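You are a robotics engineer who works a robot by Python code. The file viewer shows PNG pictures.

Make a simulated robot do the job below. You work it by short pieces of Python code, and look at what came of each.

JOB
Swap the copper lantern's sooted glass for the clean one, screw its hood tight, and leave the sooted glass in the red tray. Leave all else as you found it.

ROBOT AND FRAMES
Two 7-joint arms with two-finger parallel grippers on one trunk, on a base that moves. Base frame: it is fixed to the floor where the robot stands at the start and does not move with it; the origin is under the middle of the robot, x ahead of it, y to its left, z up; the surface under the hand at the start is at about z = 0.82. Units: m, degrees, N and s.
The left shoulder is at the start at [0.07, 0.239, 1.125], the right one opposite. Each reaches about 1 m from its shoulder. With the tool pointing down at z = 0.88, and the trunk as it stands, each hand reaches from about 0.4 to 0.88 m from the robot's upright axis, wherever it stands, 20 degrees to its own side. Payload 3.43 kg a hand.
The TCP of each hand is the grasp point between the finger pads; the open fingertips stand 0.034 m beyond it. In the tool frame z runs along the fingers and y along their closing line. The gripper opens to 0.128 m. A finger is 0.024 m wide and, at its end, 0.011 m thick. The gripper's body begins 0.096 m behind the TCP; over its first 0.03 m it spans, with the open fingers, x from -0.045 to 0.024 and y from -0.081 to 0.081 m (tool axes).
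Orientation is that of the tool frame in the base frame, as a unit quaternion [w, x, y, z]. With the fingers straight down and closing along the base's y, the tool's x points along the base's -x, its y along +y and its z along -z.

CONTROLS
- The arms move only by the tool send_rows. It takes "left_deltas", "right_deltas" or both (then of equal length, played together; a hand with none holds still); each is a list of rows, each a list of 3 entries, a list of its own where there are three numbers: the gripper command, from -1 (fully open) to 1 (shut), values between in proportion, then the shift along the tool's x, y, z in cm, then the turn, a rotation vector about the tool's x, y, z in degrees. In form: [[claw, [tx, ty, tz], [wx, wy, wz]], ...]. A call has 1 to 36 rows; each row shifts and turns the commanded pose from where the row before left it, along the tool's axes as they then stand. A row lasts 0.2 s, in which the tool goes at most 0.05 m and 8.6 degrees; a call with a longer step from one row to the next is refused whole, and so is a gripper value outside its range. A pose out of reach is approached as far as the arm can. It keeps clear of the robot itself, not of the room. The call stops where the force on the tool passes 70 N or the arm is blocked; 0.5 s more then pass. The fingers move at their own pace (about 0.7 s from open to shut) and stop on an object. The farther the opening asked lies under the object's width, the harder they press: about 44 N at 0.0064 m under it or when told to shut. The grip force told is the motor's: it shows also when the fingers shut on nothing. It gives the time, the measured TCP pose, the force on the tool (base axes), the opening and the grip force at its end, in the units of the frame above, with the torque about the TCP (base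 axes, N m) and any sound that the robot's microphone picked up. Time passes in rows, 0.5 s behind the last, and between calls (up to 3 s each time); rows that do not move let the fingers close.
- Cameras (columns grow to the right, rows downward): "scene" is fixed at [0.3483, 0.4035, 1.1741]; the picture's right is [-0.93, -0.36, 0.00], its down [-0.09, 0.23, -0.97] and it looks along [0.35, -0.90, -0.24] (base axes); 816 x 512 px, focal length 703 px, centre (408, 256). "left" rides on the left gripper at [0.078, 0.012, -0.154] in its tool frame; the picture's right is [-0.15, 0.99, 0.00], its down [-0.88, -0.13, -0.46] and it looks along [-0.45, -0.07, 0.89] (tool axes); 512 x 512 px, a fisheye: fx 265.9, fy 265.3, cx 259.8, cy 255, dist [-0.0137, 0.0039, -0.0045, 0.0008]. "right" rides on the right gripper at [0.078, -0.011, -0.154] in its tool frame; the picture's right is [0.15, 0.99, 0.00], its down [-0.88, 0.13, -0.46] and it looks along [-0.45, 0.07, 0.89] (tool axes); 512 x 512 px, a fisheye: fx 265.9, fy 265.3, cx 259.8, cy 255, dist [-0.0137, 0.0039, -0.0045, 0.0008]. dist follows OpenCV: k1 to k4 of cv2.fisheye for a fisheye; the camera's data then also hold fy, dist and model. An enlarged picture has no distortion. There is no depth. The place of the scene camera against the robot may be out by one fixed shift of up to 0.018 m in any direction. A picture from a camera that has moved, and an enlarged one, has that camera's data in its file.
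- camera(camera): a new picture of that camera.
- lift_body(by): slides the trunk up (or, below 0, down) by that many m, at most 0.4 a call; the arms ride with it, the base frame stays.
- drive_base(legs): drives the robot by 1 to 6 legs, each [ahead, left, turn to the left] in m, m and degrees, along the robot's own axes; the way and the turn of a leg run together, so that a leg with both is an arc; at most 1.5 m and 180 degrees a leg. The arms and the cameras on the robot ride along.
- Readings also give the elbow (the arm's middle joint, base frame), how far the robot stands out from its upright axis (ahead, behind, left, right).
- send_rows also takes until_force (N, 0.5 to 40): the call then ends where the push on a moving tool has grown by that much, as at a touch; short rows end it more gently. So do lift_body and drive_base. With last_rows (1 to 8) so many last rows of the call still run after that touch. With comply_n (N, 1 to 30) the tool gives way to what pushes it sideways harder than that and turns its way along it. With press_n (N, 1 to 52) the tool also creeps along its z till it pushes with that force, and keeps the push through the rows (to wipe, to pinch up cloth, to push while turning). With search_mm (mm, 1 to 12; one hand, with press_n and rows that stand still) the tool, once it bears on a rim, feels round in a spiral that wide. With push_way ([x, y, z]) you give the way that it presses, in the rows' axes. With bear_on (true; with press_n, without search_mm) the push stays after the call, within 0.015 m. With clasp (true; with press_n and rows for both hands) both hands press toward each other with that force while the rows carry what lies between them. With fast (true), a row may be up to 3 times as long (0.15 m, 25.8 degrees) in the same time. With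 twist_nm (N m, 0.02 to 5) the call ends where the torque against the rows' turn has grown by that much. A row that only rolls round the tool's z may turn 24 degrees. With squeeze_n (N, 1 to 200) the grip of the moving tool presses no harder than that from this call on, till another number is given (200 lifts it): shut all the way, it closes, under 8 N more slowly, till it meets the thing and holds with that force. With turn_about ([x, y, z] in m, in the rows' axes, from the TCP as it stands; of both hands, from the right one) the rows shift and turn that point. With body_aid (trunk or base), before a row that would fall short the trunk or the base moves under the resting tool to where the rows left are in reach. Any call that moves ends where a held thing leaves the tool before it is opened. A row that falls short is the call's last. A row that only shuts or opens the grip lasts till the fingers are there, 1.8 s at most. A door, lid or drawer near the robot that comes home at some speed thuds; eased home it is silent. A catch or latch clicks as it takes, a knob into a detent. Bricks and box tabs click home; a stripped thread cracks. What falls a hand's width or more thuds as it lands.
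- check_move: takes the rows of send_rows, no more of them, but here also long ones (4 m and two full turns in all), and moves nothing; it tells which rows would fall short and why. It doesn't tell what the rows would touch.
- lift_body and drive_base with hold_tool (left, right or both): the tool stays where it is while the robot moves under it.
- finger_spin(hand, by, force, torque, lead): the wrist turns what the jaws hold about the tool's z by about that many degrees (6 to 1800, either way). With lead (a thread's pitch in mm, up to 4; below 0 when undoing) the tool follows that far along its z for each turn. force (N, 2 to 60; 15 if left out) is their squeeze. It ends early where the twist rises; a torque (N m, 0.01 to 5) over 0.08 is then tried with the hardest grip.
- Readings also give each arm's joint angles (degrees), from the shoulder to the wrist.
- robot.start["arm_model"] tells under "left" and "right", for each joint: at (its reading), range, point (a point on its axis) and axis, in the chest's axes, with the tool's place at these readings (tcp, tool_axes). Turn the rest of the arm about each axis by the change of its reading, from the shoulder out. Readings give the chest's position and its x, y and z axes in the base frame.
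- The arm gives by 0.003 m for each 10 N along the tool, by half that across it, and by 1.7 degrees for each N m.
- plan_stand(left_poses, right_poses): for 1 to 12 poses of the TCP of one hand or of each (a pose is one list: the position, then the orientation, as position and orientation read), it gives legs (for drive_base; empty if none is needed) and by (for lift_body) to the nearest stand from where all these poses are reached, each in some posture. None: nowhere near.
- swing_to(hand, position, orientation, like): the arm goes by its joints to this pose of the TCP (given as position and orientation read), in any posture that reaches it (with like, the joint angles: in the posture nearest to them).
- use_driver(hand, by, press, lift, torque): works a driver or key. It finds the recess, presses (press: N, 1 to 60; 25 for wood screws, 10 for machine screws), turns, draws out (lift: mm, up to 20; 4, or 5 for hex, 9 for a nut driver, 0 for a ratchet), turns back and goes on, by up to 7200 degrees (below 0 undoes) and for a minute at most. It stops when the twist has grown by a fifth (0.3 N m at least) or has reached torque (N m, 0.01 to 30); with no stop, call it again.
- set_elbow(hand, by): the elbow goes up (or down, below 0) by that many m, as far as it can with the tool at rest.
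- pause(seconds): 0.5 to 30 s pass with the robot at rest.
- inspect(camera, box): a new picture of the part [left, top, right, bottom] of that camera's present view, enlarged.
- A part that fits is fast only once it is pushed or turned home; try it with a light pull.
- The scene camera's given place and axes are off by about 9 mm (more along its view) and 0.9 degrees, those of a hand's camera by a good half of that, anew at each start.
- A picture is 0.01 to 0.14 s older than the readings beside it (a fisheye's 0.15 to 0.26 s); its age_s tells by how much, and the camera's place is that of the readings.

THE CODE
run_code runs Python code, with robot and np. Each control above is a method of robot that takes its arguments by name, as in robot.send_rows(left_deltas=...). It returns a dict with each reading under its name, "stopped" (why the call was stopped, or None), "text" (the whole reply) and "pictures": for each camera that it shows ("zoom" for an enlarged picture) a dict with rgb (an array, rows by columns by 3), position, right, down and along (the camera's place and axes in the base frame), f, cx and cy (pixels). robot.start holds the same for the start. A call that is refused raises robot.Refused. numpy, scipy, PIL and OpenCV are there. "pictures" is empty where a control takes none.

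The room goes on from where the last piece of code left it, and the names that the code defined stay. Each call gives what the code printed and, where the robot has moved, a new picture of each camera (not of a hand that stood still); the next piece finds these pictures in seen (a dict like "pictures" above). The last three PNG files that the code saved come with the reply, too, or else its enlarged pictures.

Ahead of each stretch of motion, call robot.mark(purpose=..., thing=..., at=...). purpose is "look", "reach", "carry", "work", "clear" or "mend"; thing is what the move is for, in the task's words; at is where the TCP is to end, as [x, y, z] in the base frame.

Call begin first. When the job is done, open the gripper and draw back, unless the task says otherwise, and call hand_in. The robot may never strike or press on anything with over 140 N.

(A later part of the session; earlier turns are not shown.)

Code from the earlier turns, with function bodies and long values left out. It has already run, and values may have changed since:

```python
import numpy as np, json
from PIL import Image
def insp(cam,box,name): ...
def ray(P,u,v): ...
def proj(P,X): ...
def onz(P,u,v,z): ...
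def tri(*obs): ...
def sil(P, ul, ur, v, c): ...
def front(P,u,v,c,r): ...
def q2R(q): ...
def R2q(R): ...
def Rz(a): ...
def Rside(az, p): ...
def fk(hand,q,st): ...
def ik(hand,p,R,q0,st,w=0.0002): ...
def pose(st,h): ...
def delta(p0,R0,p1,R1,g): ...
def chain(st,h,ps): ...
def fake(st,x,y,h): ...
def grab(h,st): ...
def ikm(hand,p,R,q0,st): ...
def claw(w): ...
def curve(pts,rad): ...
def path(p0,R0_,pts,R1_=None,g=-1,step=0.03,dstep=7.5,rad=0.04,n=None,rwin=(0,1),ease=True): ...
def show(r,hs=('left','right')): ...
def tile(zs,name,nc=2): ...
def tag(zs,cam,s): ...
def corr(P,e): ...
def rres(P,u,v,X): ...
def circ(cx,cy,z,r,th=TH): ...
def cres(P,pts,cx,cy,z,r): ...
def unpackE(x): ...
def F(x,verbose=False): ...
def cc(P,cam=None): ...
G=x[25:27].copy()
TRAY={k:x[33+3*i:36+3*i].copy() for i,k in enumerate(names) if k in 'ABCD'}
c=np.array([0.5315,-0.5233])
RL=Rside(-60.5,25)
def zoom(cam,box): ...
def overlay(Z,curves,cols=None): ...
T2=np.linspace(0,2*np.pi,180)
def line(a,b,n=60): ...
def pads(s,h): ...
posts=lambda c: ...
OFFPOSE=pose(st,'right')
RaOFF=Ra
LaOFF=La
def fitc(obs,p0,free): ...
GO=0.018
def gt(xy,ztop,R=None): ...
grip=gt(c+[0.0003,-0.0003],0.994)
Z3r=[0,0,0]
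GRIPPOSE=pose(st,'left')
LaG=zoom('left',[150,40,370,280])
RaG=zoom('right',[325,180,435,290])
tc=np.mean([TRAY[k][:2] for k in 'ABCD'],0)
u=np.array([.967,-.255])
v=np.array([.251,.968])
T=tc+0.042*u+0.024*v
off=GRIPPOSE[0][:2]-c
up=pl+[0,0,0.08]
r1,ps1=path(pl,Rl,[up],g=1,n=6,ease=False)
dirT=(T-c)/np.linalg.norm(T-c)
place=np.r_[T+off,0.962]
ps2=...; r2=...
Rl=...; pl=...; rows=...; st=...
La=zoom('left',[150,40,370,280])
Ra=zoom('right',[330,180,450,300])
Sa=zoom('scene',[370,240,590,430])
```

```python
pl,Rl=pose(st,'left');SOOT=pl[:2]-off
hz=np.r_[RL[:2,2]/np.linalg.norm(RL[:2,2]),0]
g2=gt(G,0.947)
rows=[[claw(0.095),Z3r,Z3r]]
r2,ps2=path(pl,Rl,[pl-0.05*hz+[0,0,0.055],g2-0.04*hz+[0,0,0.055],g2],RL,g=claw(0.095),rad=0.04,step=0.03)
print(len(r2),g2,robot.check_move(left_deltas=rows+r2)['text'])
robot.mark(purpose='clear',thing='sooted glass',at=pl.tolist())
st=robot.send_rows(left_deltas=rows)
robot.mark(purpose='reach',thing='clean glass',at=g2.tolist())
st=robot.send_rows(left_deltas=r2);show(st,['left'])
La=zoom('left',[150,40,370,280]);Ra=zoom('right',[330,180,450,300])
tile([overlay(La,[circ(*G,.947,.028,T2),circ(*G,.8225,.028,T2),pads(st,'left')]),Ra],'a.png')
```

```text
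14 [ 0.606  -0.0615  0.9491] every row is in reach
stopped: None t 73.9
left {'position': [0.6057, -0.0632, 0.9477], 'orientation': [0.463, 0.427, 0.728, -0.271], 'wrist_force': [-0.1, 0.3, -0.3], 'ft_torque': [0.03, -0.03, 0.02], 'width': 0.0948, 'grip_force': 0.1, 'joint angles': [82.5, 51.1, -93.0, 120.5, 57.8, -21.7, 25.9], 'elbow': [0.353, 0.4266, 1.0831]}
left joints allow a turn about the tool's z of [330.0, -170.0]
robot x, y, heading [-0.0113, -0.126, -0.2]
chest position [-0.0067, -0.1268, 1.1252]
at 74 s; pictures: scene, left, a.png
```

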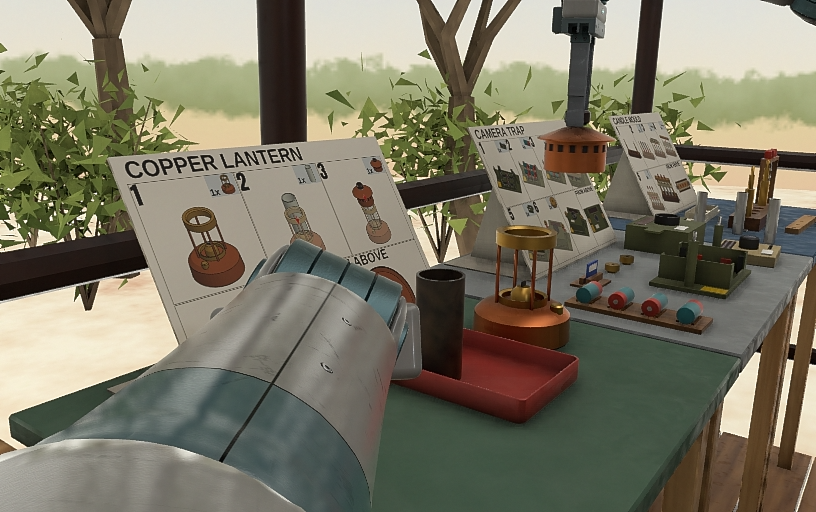

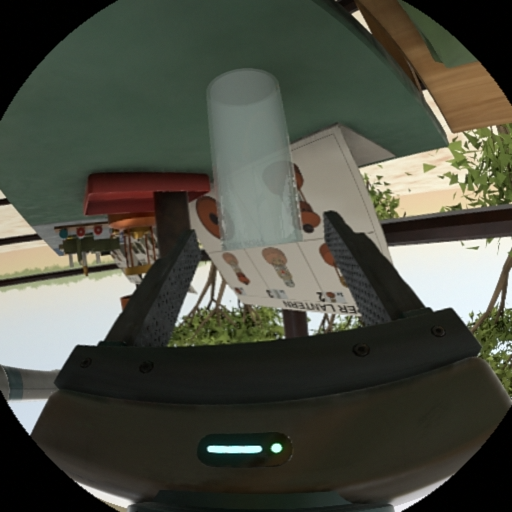

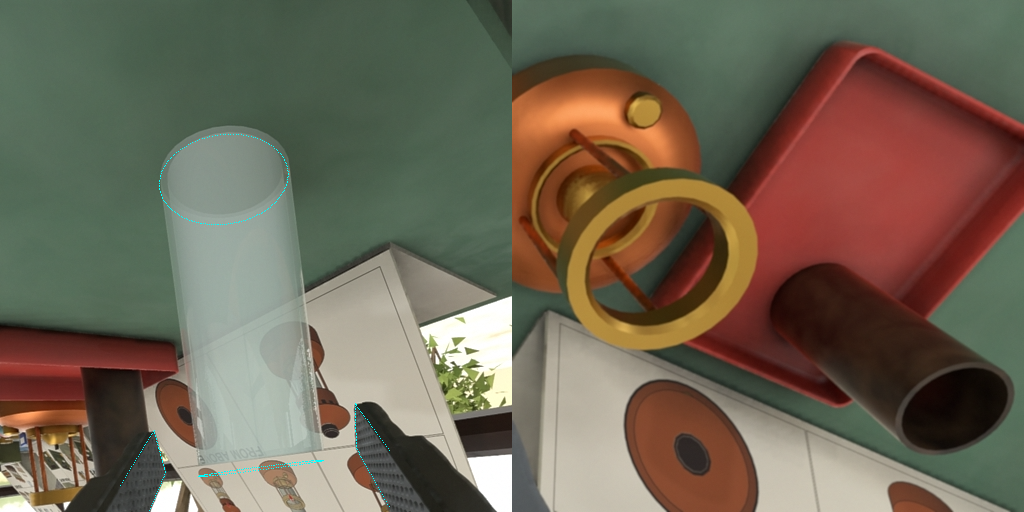

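```python
print('bottom',fitc([(La,[(160,183),(289,165),(226,126),(222,222)])],[*G,.82,.028],[0,1,2]))
print('top',sil(cc(La),198,323,(467,450),G))
print('sooted top at grip',sil(cc(LaG),195,320,(474,458),c))
Sa=zoom('scene',[470,215,580,335])
Image.fromarray(overlay(Sa,[posts(c),circ(*c,.968,.041,T2),circ(*c,.8563,.0657,T2)])).save('b.png')
Lb=zoom('left',[190,55,310,130]);Lc=zoom('left',[200,180,320,290])
tile([overlay(Lb,[circ(*G,.82,.028,T2)]),overlay(Lc,[circ(*G,.9435,.028,T2)])],'a.png')
```

```text
bottom (array([ 0.6131, -0.0725,  0.8226,  0.028 ]), array([-0.4, -0.4,  0.4,  0.6]))
top (0.055, array([ 0.6124, -0.0717,  0.9427]))
sooted top at grip (0.0562, array([ 0.5293, -0.5195,  0.9941]))
at 74 s; pictures: b.png, a.png
```

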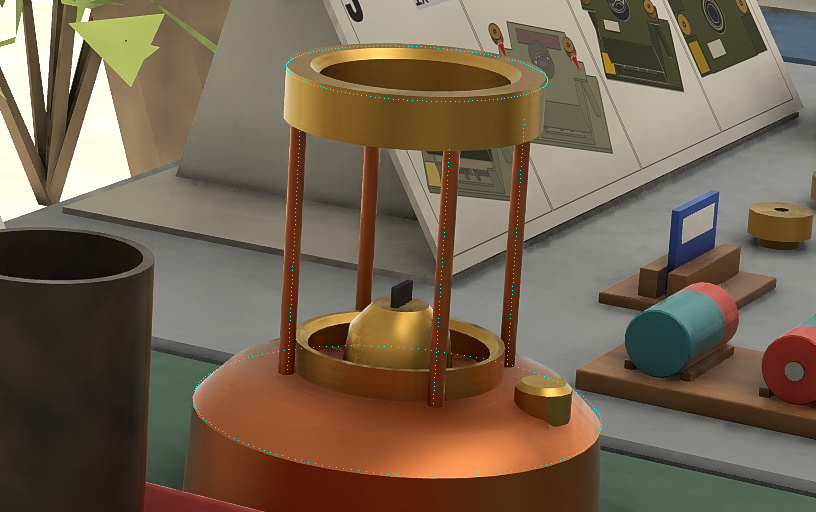

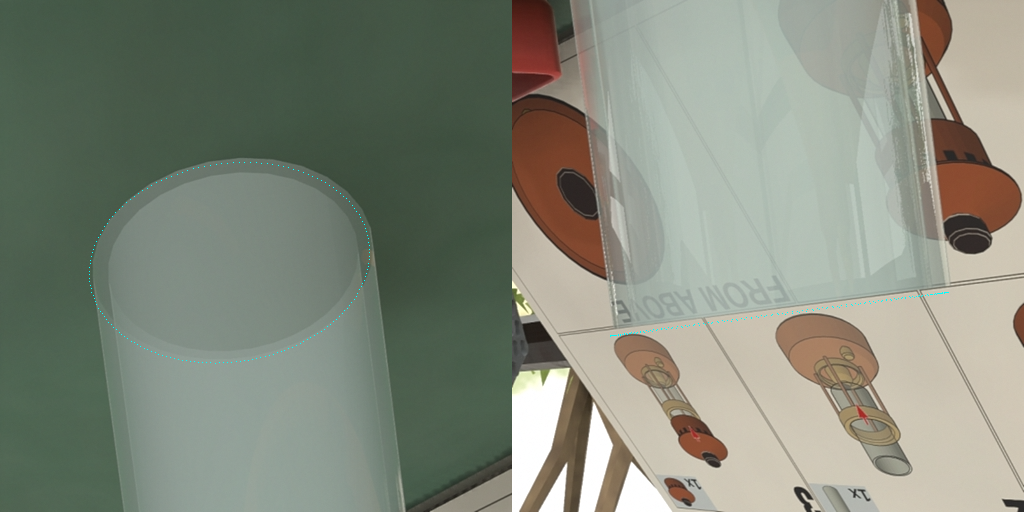

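```python
pl,Rl=pose(st,'left')
d=Rl.T@np.array([0,0,-0.003])*100+[0,0.12,0]
robot.mark(purpose='reach',thing='clean glass',at=(pl+[0.001,0.0005,-0.003]).tolist())
st=robot.send_rows(left_deltas=[[1,d.tolist(),Z3r],[1,Z3r,Z3r]],squeeze_n=14);show(st,['left'])
La=zoom('left',[150,40,370,280])
tile([La,((La['rgb'].astype(int)+LaG['rgb'])//2).astype(np.uint8)],'a.png')
```

```text
stopped: None t 74.9
left {'position': [0.6073, -0.0634, 0.9461], 'orientation': [0.465, 0.425, 0.728, -0.271], 'wrist_force': [0.2, -0.5, -0.3], 'ft_torque': [0.0, -0.01, -0.03], 'width': 0.082, 'grip_force': 0.0, 'joint angles': [82.3, 51.2, -93.2, 120.1, 58.1, -21.1, 25.4], 'elbow': [0.3495, 0.4257, 1.0837]}
left joints allow a turn about the tool's z of [330.0, -170.0]
robot x, y, heading [-0.0113, -0.126, -0.2]
chest position [-0.0067, -0.127, 1.1252]
at 75 s; pictures: scene, left, a.png
```

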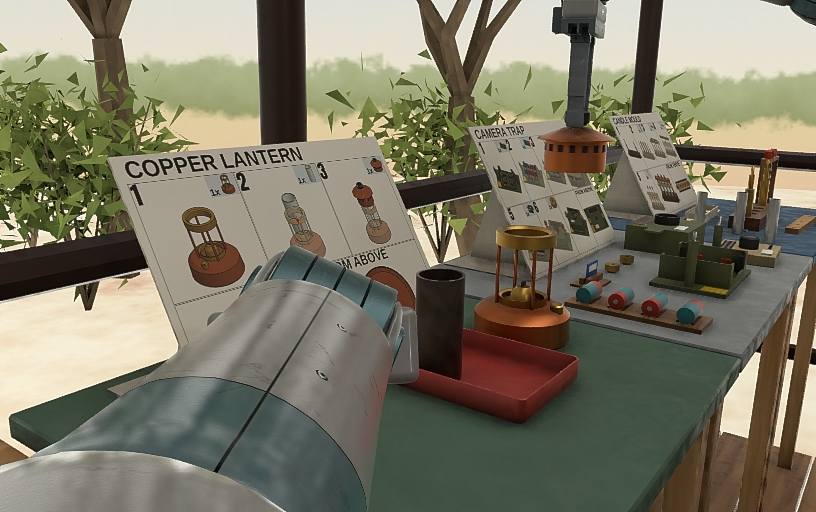

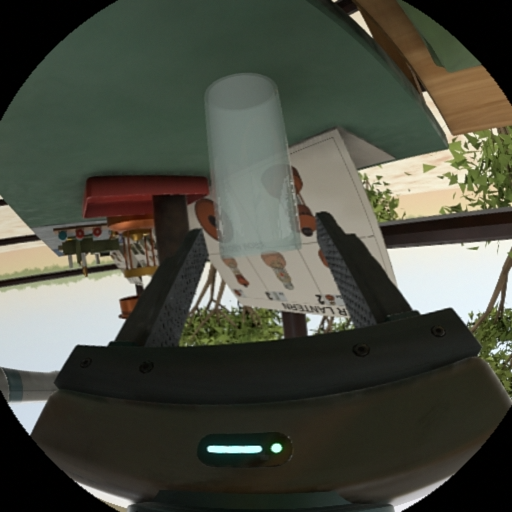

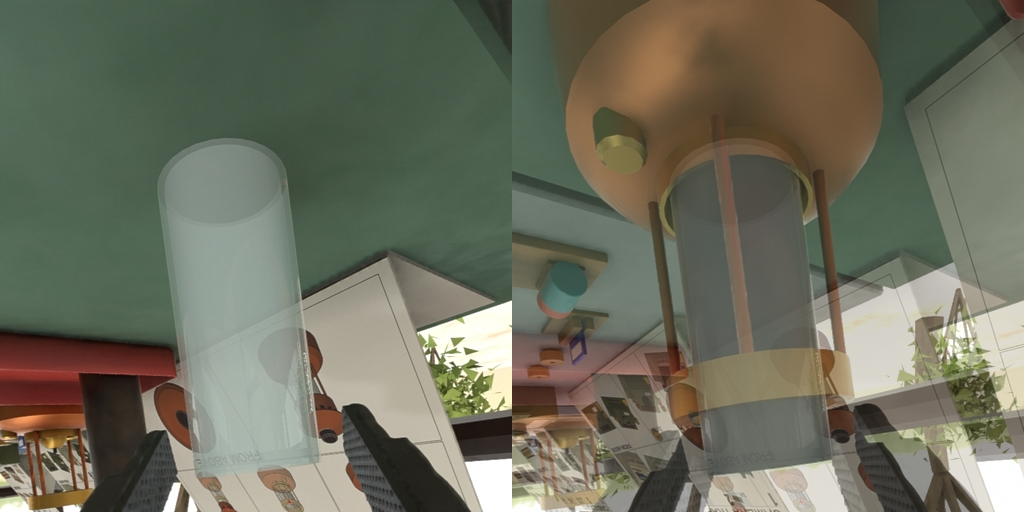

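```python
r=robot.pause(seconds=0.7);st={**st,**r};print(st['left_width'],st['left_grip_force'])
if st['left_grip_force']<10:
    r=robot.pause(seconds=0.7);st={**st,**r};print(st['left_width'],st['left_grip_force'])
assert 0.053<st['left_width']<0.059 and st['left_grip_force']>10
pl,Rl=pose(st,'left')
above=np.array([0.5235,-0.5086,1.105])
rows,ps2=path(pl,Rl,[pl+[0,0,0.07],[0.583,-0.19,1.12],above+[0.004,0.02,0.015],above],RL,g=1,rad=[0.04,0.06,0.015],step=0.03)
for p,_ in ps2: print(round(np.linalg.norm(p[:2]-off-SOOT),3),round(p[2]-0.127,3),end=' | ')
print(robot.check_move(left_deltas=rows)['text'])
robot.mark(purpose='carry',thing='clean glass',at=above.tolist())
st=robot.send_rows(left_deltas=rows);show(st,['left'])
La=zoom('left',[150,40,370,280]);Lb=zoom('left',[180,35,310,130]);Ra=zoom('right',[335,195,455,315]);Rb=zoom('right',[335,200,405,270])
tile([La,Lb,Ra,Rb],'a.png')
Sa=zoom('scene',[470,120,580,335]);Image.fromarray(Sa['rgb']).save('b.png')
```

```text
0.0564 12.2
0.258 0.833 | 0.257 0.863 | 0.247 0.89 | 0.229 0.912 | 0.206 0.931 | 0.184 0.949 | 0.161 0.966 | 0.135 0.98 | 0.108 0.989 | 0.08 0.993 | 0.053 0.993 | 0.03 0.993 | 0.027 0.993 | 0.047 0.993 | 0.073 0.993 | 0.101 0.993 | 0.13 0.993 | 0.159 0.993 | 0.186 0.986 | 0.198 0.978 | every row is in reach
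stopped: None t 81.8
left {'position': [0.5229, -0.5078, 1.1041], 'orientation': [0.466, 0.424, 0.727, -0.272], 'wrist_force': [-0.8, 0.9, -2.1], 'ft_torque': [-0.01, 0.05, -0.01], 'width': 0.0564, 'grip_force': 12.8, 'joint angles': [96.8, -9.1, -84.1, 96.5, 42.3, -52.8, 63.6], 'elbow': [0.475, 0.0139, 1.1797]}
left joints allow a turn about the tool's z of [130.0, -120.0]
robot x, y, heading [-0.0113, -0.126, -0.2]
chest position [-0.0056, -0.1293, 1.1246]
at 82 s; pictures: scene, left, a.png, b.png
```

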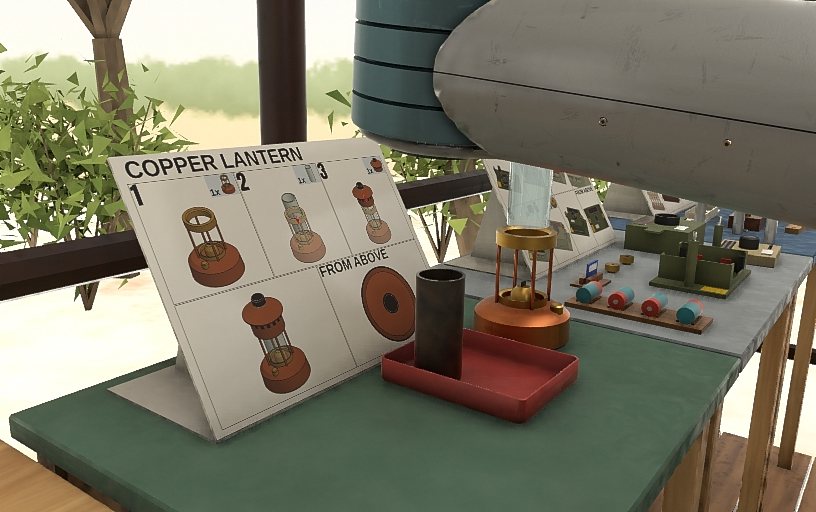

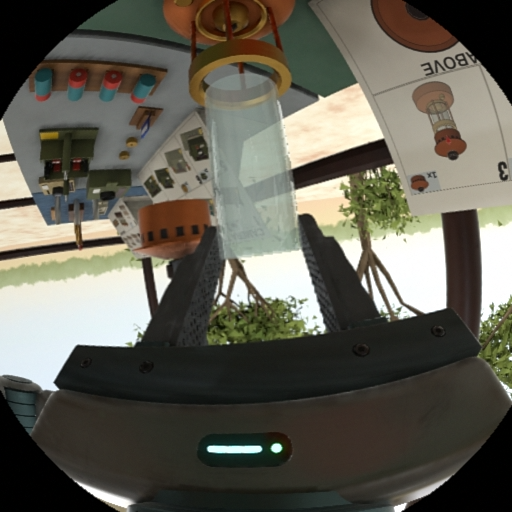

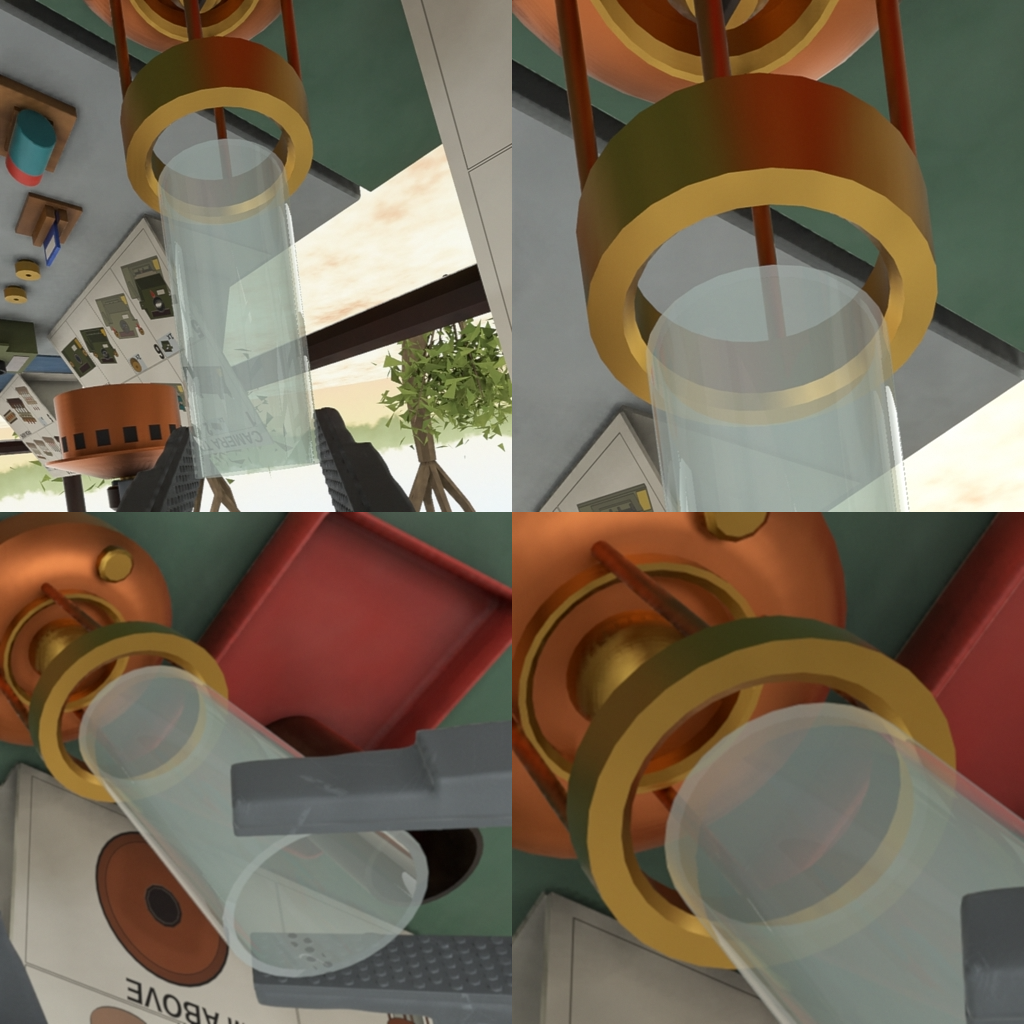

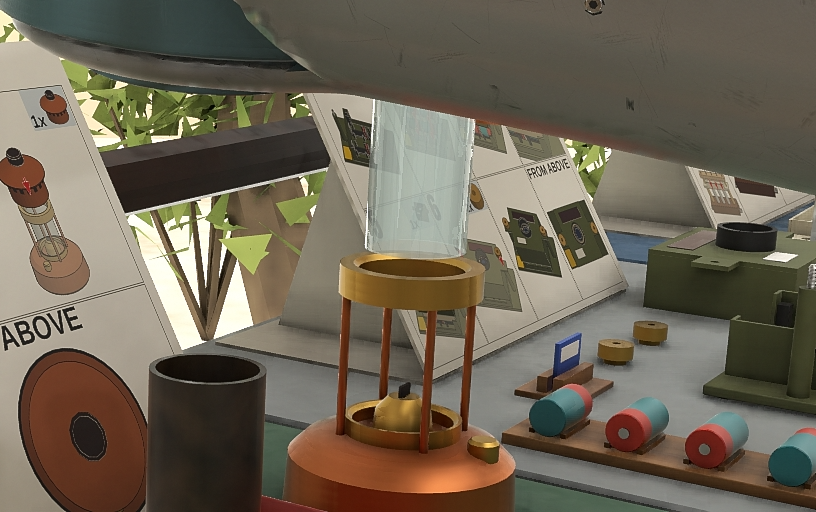

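```python
ringL=(Lb,[(77,300),(425,275),(255,168),(245,424),(130,210),(380,200)])
glL=(Lb,[(136,345),(375,322),(265,265),(170,295),(345,282)])
ringR=(Rb,[(77,315),(295,128),(443,240),(205,457),(150,185)])
glR=(Rb,[(154,315),(305,191),(401,275),(245,425),(200,228)])
for nm,rg,gl in (('L',ringL,glL),('R',ringR,glR)):
    a,e=fitc([rg],[*c,.968,.041],[0,1]);print(nm,'ring',a,e)
    for z in (.976,.978,.980):
        b,e=fitc([gl],[*c,z,.028],[0,1]);print('  ',z,(b-a)[:2]*1000,e)
print('top R',fitc([(Ra,[(224,408),(428,368),(345,314),(305,464)])],[*c,1.10,.028],[0,1]))
Sb=zoom('scene',[485,195,570,260]);Image.fromarray(overlay(Sb,[circ(*c,.968,.041,T2),circ(*c,.978,.028,T2)])).save('b.png')
```

```text
L ring [ 0.5337 -0.5257  0.968   0.041 ] [ 0.2  0.3 -0.4  0.1  0.2  0.1]
   0.976 [-0.4542  0.6593] [ 0.9  0.7 -0.7  0.   0.3]
   0.978 [-1.5587  2.8245] [ 0.6  0.4 -0.6  0.   0.3]
   0.98 [-2.6613  4.9871] [ 0.3  0.1 -0.4  0.   0.3]
R ring [ 0.5332 -0.5203  0.968   0.041 ] [ 0.2  0.2  0.2  0.3 -0.1]
   0.976 [-1.1054  0.1646] [-1.   0.6 -0.5  0.9  0.6]
   0.978 [-1.739 -0.915] [-1.1  0.5 -0.7  0.7  0.5]
   0.98 [-2.3735 -1.9952] [-1.3  0.4 -0.9  0.5  0.5]
top R (array([ 0.5341, -0.5145,  1.1   ,  0.028 ]), array([ 1.2,  1.2, -0.2,  0. ]))
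at 82 s; pictures: b.png
```

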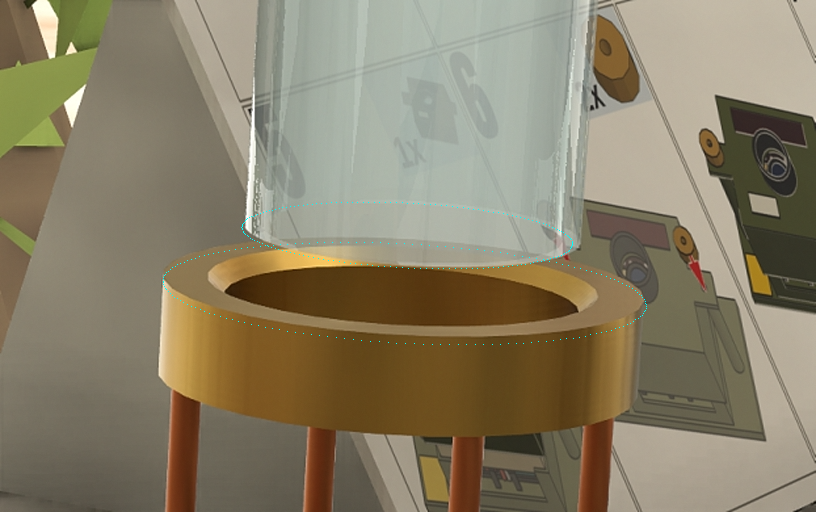

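```python
pl,Rl=pose(st,'left')
a=pl+[0.0011,-0.0004,-0.005]
r1,q1=path(pl,Rl,[a],g=1,n=1)
r2,q2=path(a,Rl,[np.r_[a[:2],1.003]],g=1,n=10,ease=False)
r3,q3=path(q2[-1][0],Rl,[np.r_[a[:2],0.991]],g=1,n=6,ease=False)
robot.mark(purpose='carry',thing='clean glass',at=[float(a[0]),float(a[1]),0.9965])
st=robot.send_rows(left_deltas=r1+r2+r3,until_force=5);show(st,['left'])
La=zoom('left',[150,40,370,280]);Ra=zoom('right',[325,180,435,290])
mix=lambda A,B:((A['rgb'].astype(int)+B['rgb'])//2).astype(np.uint8)
tile([La,mix(La,LaG),Ra,mix(Ra,RaG)],'a.png')
```

```text
stopped: stopped in row 17 (left hand): the force on the tool changed by as much as was asked; the commanded pose now lies on the row's line, as far along as the tool got t 87.9
left {'position': [0.5224, -0.509, 0.9948], 'orientation': [0.464, 0.426, 0.729, -0.269], 'wrist_force': [1.3, -0.4, -2.5], 'ft_torque': [-0.06, -0.1, 0.0], 'width': 0.0564, 'grip_force': 12.6, 'joint angles': [85.8, -9.1, -89.8, 97.2, 29.8, -51.5, 66.2], 'elbow': [0.4768, 0.0138, 1.0933]}
left joints allow a turn about the tool's z of [120.0, -100.0]
robot x, y, heading [-0.0113, -0.126, -0.2]
chest position [-0.0065, -0.1303, 1.1218]
stopped in row 17 (left hand) the force on the tool changed by as much as was asked; the commanded pose now lies on the row's line, as far along as the tool got
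at 88 s; pictures: scene, left, a.png
```

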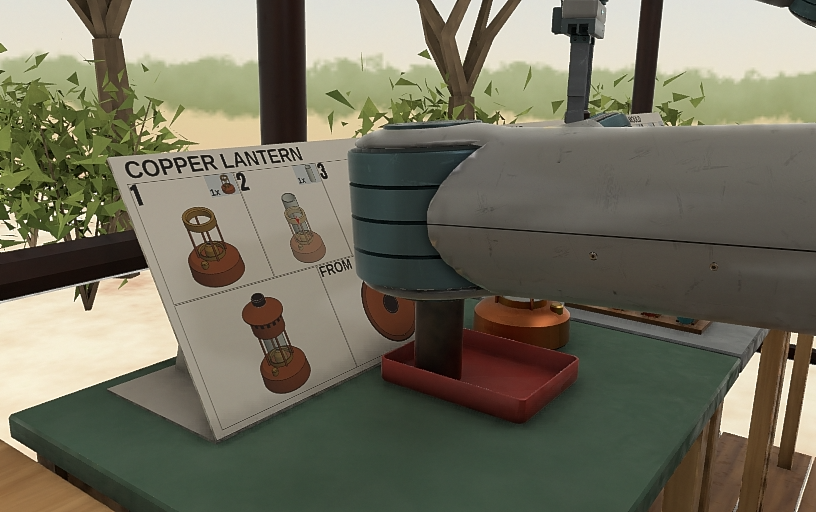

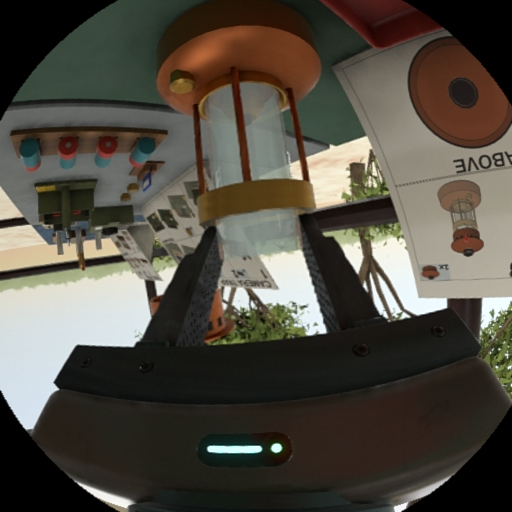

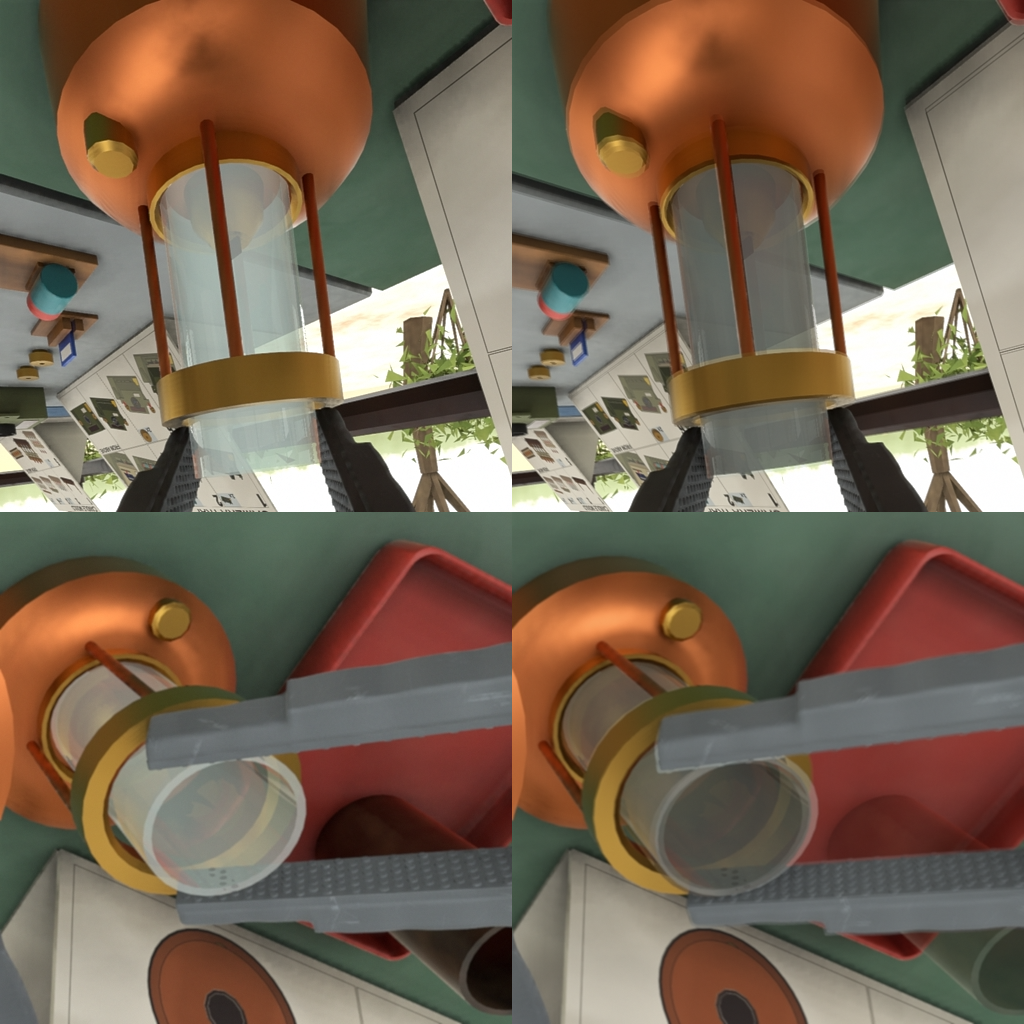

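```python
pl,Rl=pose(st,'left');pr,Rr=pose(st,'right')
hold2=np.array([0.5268,-0.5138,0.922])
robot.mark(purpose='clear',thing='clean glass',at=pl.tolist())
st=robot.send_rows(left_deltas=[[claw(0.106),Z3r,Z3r]]);print(st['left_width'])
assert st['left_width']>0.095
pl,Rl=pose(st,'left')
l1,_=path(pl,Rl,[hold2],RL,g=claw(0.106),n=5)
hov=np.array([0.5319,-0.5233,1.104])
r1,_=path(pr,Rr,[hov+[0,0,0.025],hov],OFFPOSE[1],g=1,n=10,rad=0.025)
l1+=[[claw(0.09),Z3r,Z3r]]*5
print(robot.check_move(left_deltas=l1,right_deltas=r1)['text'])
robot.mark(purpose='carry',thing='hood',at=hov.tolist())
st=robot.send_rows(left_deltas=l1,right_deltas=r1);show(st)
La=zoom('left',[165,150,355,340]);Ra=zoom('right',[195,170,330,305])
tile([overlay(La,[posts(c),pads(st,'left')]),mix(La,LaOFF),Ra,mix(Ra,RaOFF)],'a.png')
Sa=zoom('scene',[475,130,590,235]);Image.fromarray(overlay(Sa,[circ(*c,.994,.028,T2),circ(*c,1.003,.045,T2)])).save('b.png')
```

```text
0.1059
every row is in reach
stopped: None t 91.2
left {'position': [0.5237, -0.5146, 0.9194], 'orientation': [0.463, 0.426, 0.728, -0.272], 'wrist_force': [0.0, -1.1, -0.5], 'ft_torque': [-0.01, 0.0, -0.01], 'width': 0.0909, 'grip_force': 0.0, 'joint angles': [78.0, -9.8, -93.7, 93.8, 21.3, -48.3, 67.1], 'elbow': [0.466, 0.0103, 1.0353]}
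right {'position': [0.5319, -0.5225, 1.1035], 'orientation': [0.001, -0.006, 1.0, 0.0], 'wrist_force': [0.7, 0.0, -0.9], 'ft_torque': [-0.01, 0.01, 0.01], 'width': 0.0368, 'grip_force': 28.3, 'joint angles': [-31.8, 129.0, 40.6, 101.9, -58.3, 85.2, -146.4], 'elbow': [0.2315, -0.6861, 1.3547]}
left joints allow a turn about the tool's z of [110.0, -90.0]
right joints allow a turn about the tool's z of [330.0, -30.0]
robot x, y, heading [-0.0113, -0.126, -0.2]
chest position [-0.0065, -0.1298, 1.1218]
at 91 s; pictures: scene, right, left, a.png, b.png
```

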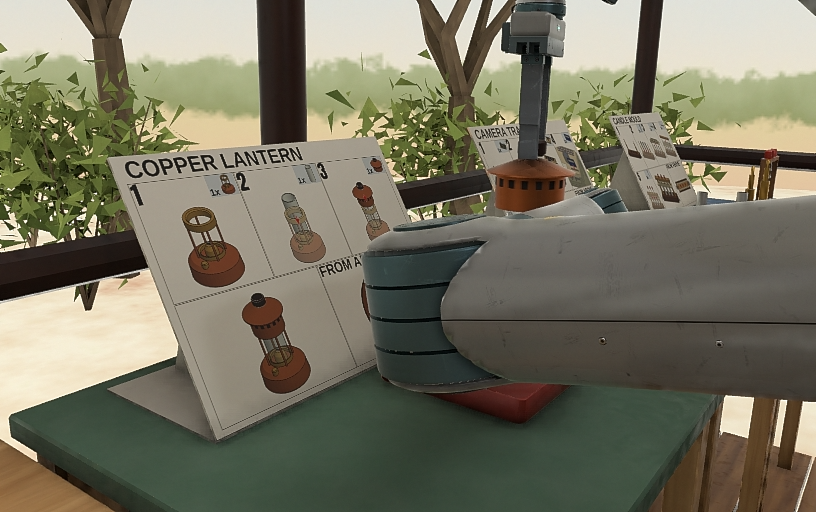

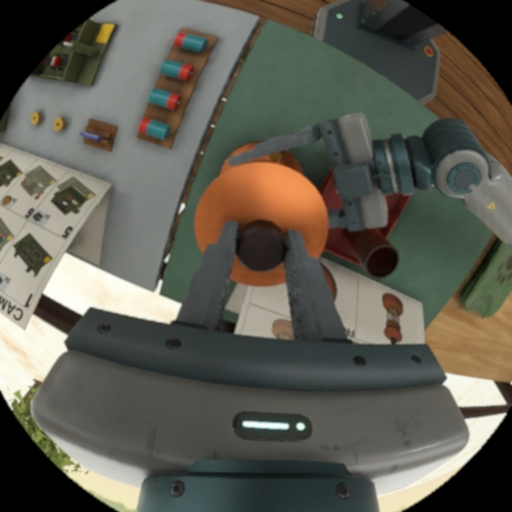

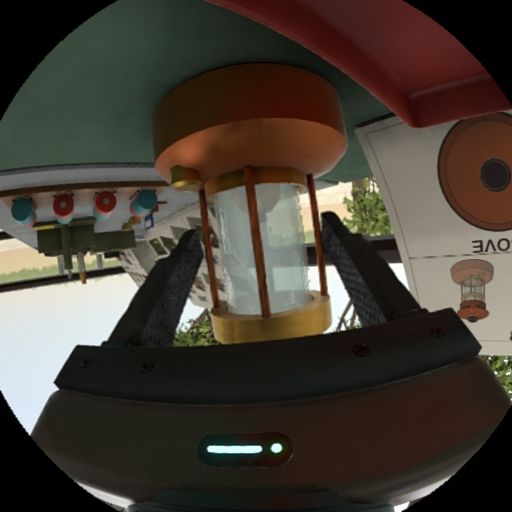

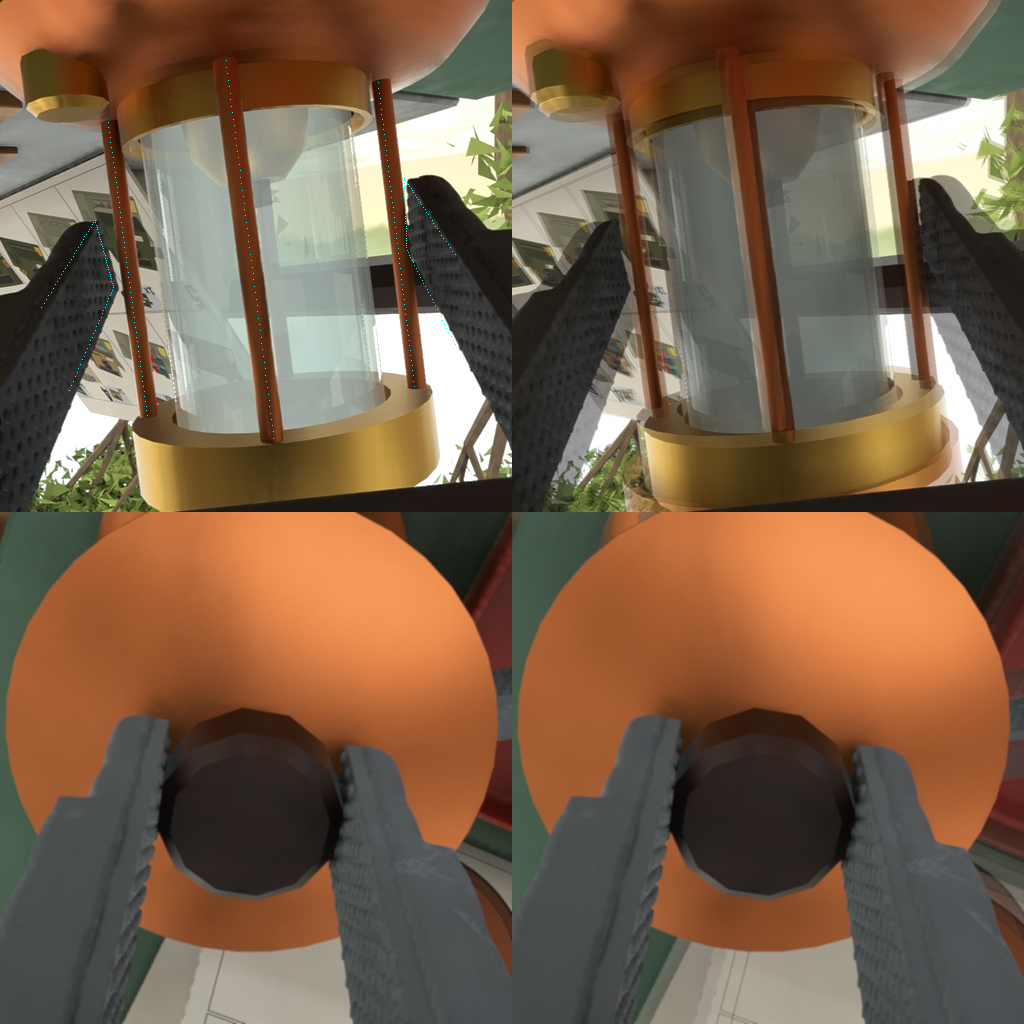

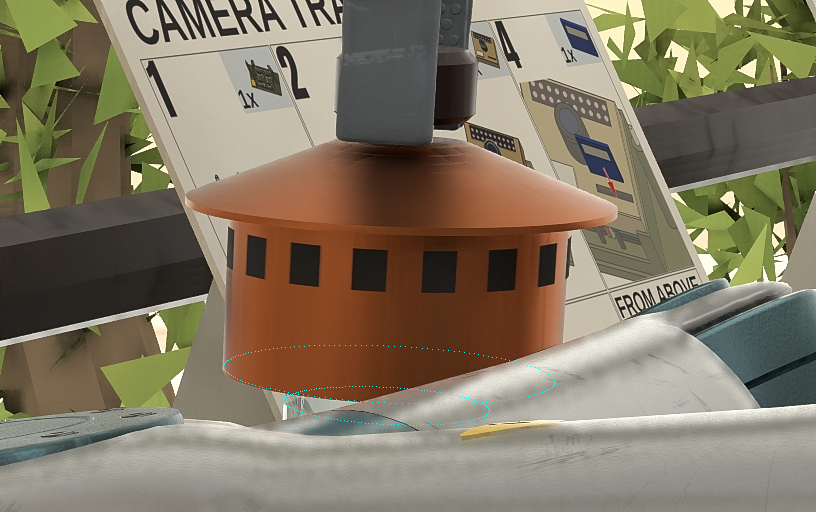

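```python
pl,Rl=pose(st,'left')
robot.mark(purpose='reach',thing='copper lantern',at=hold2.tolist())
st=robot.send_rows(left_deltas=[delta(pl,Rl,[0.5264,-0.5139,0.9216],Rl,claw(0.09))]+[[1,Z3r,Z3r]]*2,squeeze_n=40);show(st,['left'])
assert 0.078<st['left_width']<0.082
pr,Rr=pose(st,'right')
a=np.array([0.5319,-0.5233,1.075])
r1,_=path(pr,Rr,[a],g=1,n=3,ease=False)
r2,_=path(a,Rr,[a-[0,0,0.019]],g=1,n=8,ease=False)
robot.mark(purpose='carry',thing='hood',at=[0.5319,-0.5233,1.062])
st=robot.send_rows(right_deltas=r1+r2,until_force=4);show(st)
La=zoom('left',[165,150,355,340]);Lb=zoom('left',[195,240,345,390])
tile([mix(La,LaOFF),overlay(Lb,[circ(*c,.9525,.041,T2),circ(*c,.961,.045,T2)])],'a.png')
```

```text
stopped: None t 92.3
left {'position': [0.5271, -0.5137, 0.921], 'orientation': [0.463, 0.426, 0.728, -0.272], 'wrist_force': [-2.3, 1.6, -0.1], 'ft_torque': [-0.08, -0.07, -0.05], 'width': 0.0796, 'grip_force': 44.4, 'joint angles': [78.1, -9.6, -93.6, 93.6, 21.6, -47.9, 66.8], 'elbow': [0.4708, 0.0078, 1.0327]}
left joints allow a turn about the tool's z of [110.0, -90.0]
robot x, y, heading [-0.0114, -0.126, -0.2]
chest position [-0.0064, -0.1298, 1.1218]
stopped: stopped in row 11 (right hand): the force on the tool changed by as much as was asked; the commanded pose now lies on the row's line, as far along as the tool got t 95.5
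left {'position': [0.527, -0.5138, 0.921], 'orientation': [0.463, 0.426, 0.728, -0.273], 'wrist_force': [-2.1, 1.3, 0.2], 'ft_torque': [-0.13, -0.14, 0.14], 'width': 0.0796, 'grip_force': 44.2, 'joint angles': [78.0, -9.7, -93.7, 93.6, 21.6, -47.8, 66.6], 'elbow': [0.4708, 0.0078, 1.0327]}
right {'position': [0.5312, -0.5224, 1.0621], 'orientation': [0.002, -0.007, 1.0, -0.002], 'wrist_force': [3.9, -0.7, -1.5], 'ft_torque': [-0.07, 0.05, 0.02], 'width': 0.0368, 'grip_force': 28.8, 'joint angles': [-34.9, 127.2, 40.0, 105.3, -61.9, 81.4, -144.3], 'elbow': [0.2395, -0.6958, 1.3323]}
right joints allow a turn about the tool's z of [330.0, -30.0]
robot x, y, heading [-0.0113, -0.126, -0.2]
chest position [-0.0054, -0.1297, 1.1232]
stopped in row 11 (right hand) the force on the tool changed by as much as was asked; the commanded pose now lies on the row's line, as far along as the tool got
at 96 s; pictures: scene, right, left, a.png
```

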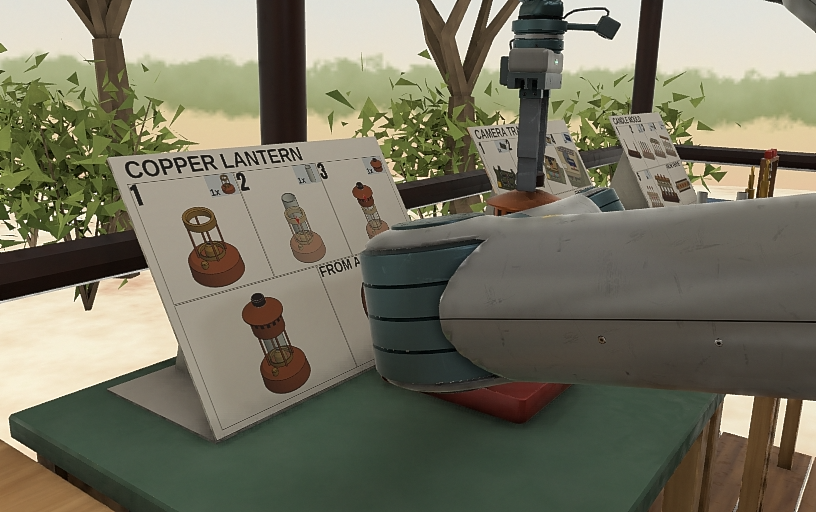

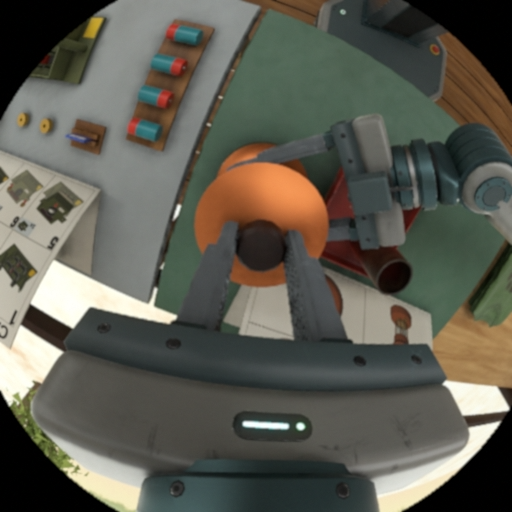

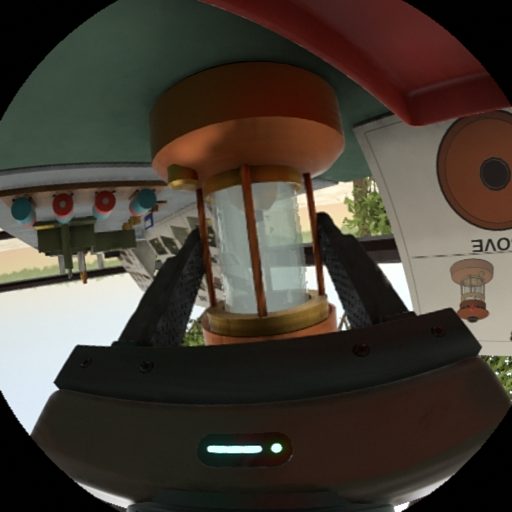

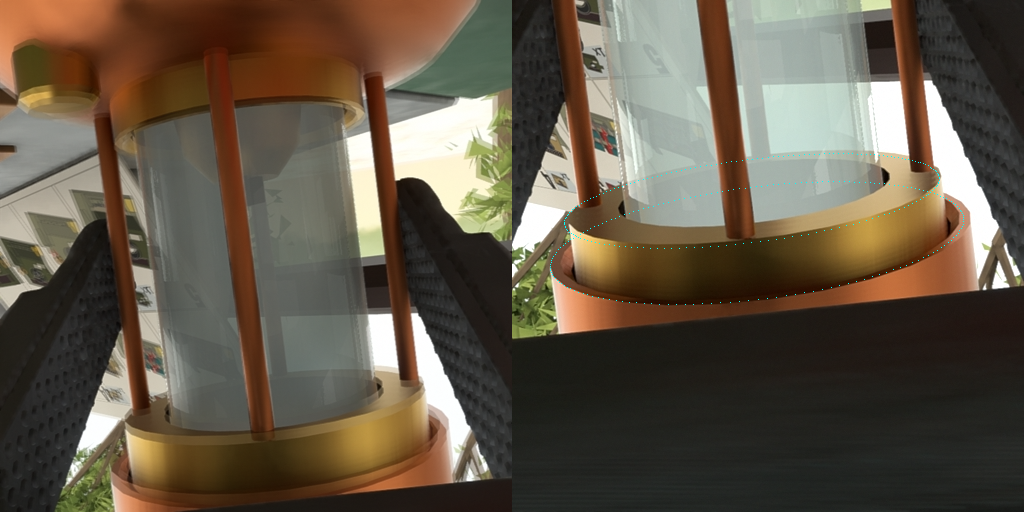

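```python
roll=lambda g,tot,n:[[g,Z3r,[0,0,tot/n]] for _ in range(n)]
print(robot.check_move(right_deltas=roll(1,270,14))['text'])
robot.mark(purpose='work',thing='hood',at=[0.5319,-0.5233,1.056])
st=robot.send_rows(right_deltas=roll(1,270,14),press_n=4,twist_nm=0.5);show(st)
Lb=zoom('left',[195,240,345,390]);Ra=zoom('right',[195,170,330,305])
tile([Ra,overlay(Lb,[circ(*c,.9525,.041,T2),circ(*c,.961,.045,T2),circ(*c,.955,.045,T2)])],'a.png')
```

```text
every row is in reach
stopped: None t 99.4
left {'position': [0.5267, -0.5137, 0.9211], 'orientation': [0.462, 0.426, 0.729, -0.271], 'wrist_force': [-2.3, -0.3, 1.5], 'ft_torque': [-0.27, -0.29, 0.11], 'width': 0.0796, 'grip_force': 44.2, 'joint angles': [78.1, -9.8, -93.7, 93.4, 21.8, -47.8, 66.6], 'elbow': [0.4668, 0.0108, 1.0362]}
right {'position': [0.5322, -0.5228, 1.0591], 'orientation': [0.001, 0.71, -0.704, 0.002], 'wrist_force': [3.9, 1.5, 0.9], 'ft_torque': [-0.05, 0.39, 0.04], 'width': 0.0368, 'grip_force': 28.8, 'joint angles': [-22.6, 147.9, 8.0, 105.4, -39.4, 59.1, 106.9], 'elbow': [0.2335, -0.5878, 1.4475]}
right joints allow a turn about the tool's z of [60.0, -300.0]
robot x, y, heading [-0.0113, -0.126, -0.2]
chest position [-0.0054, -0.1274, 1.1245]
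at 99 s; pictures: scene, right, a.png
```

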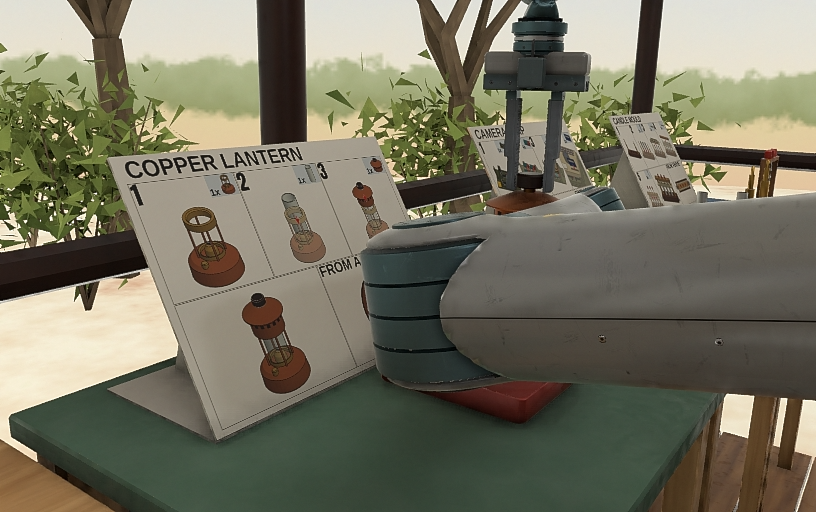

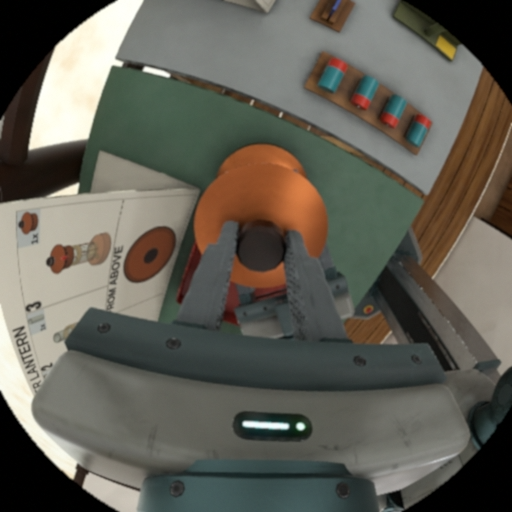

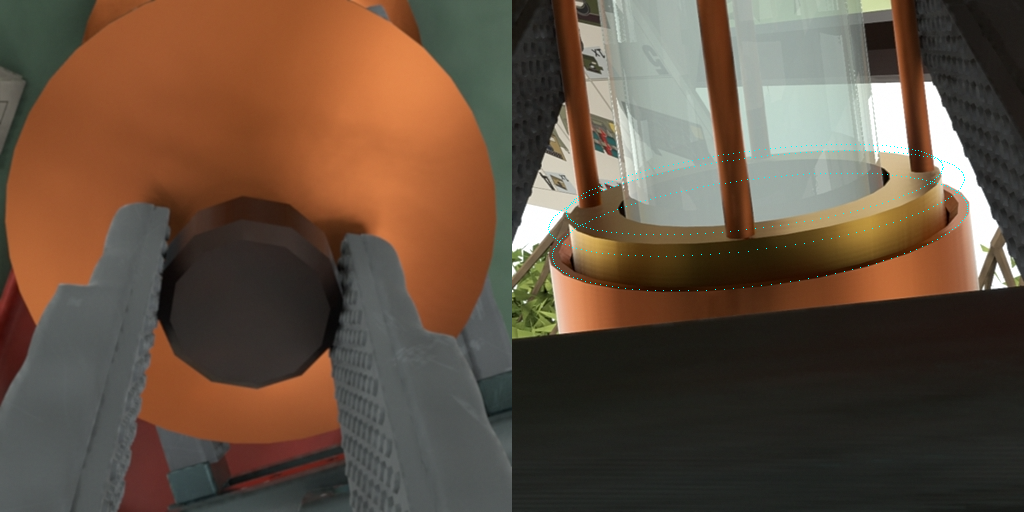

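```python
st=robot.send_rows(right_deltas=[[claw(0.05),Z3r,Z3r]]+roll(claw(0.05),-270,12)+[[1,Z3r,Z3r]],squeeze_n=200);show(st,['right'])
assert st['stopped'] is None and st['right_grip_force']>25 and 0.034<st['right_width']<0.04
st=robot.send_rows(right_deltas=roll(1,270,14),press_n=2,twist_nm=0.5);show(st)
Lb=zoom('left',[195,240,345,390]);Ra=zoom('right',[195,170,330,305])
tile([Ra,overlay(Lb,[circ(*c,.9525,.041,T2),circ(*c,.961,.045,T2),circ(*c,.955,.045,T2)])],'a.png')
```

```text
stopped: None t 104.4
right {'position': [0.5309, -0.5231, 1.0583], 'orientation': [0.001, -0.008, 1.0, 0.0], 'wrist_force': [-2.0, 0.5, 1.4], 'ft_torque': [0.1, 0.18, 0.0], 'width': 0.0366, 'grip_force': 44.7, 'joint angles': [-45.5, 121.7, 56.3, 105.6, -67.8, 89.8, -140.3], 'elbow': [0.2498, -0.7163, 1.285]}
right joints allow a turn about the tool's z of [330.0, -30.0]
robot x, y, heading [-0.0114, -0.126, -0.2]
chest position [-0.0067, -0.128, 1.124]
stopped: None t 108.2
left {'position': [0.5269, -0.5138, 0.921], 'orientation': [0.462, 0.426, 0.729, -0.271], 'wrist_force': [-0.7, -1.4, -0.2], 'ft_torque': [-0.38, -0.28, 0.01], 'width': 0.0796, 'grip_force': 43.5, 'joint angles': [78.0, -9.7, -93.7, 93.5, 21.6, -47.9, 66.7], 'elbow': [0.4685, 0.0088, 1.0335]}
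right {'position': [0.5311, -0.5247, 1.057], 'orientation': [-0.001, 0.709, -0.705, 0.0], 'wrist_force': [2.6, -2.5, 1.4], 'ft_torque': [0.1, 0.07, 0.05], 'width': 0.0366, 'grip_force': 43.8, 'joint angles': [-23.0, 147.9, 7.7, 105.4, -39.1, 58.7, 106.9], 'elbow': [0.2335, -0.5886, 1.4481]}
right joints allow a turn about the tool's z of [60.0, -300.0]
robot x, y, heading [-0.0114, -0.126, -0.2]
chest position [-0.006, -0.1279, 1.1248]
at 108 s; pictures: scene, right, a.png
```

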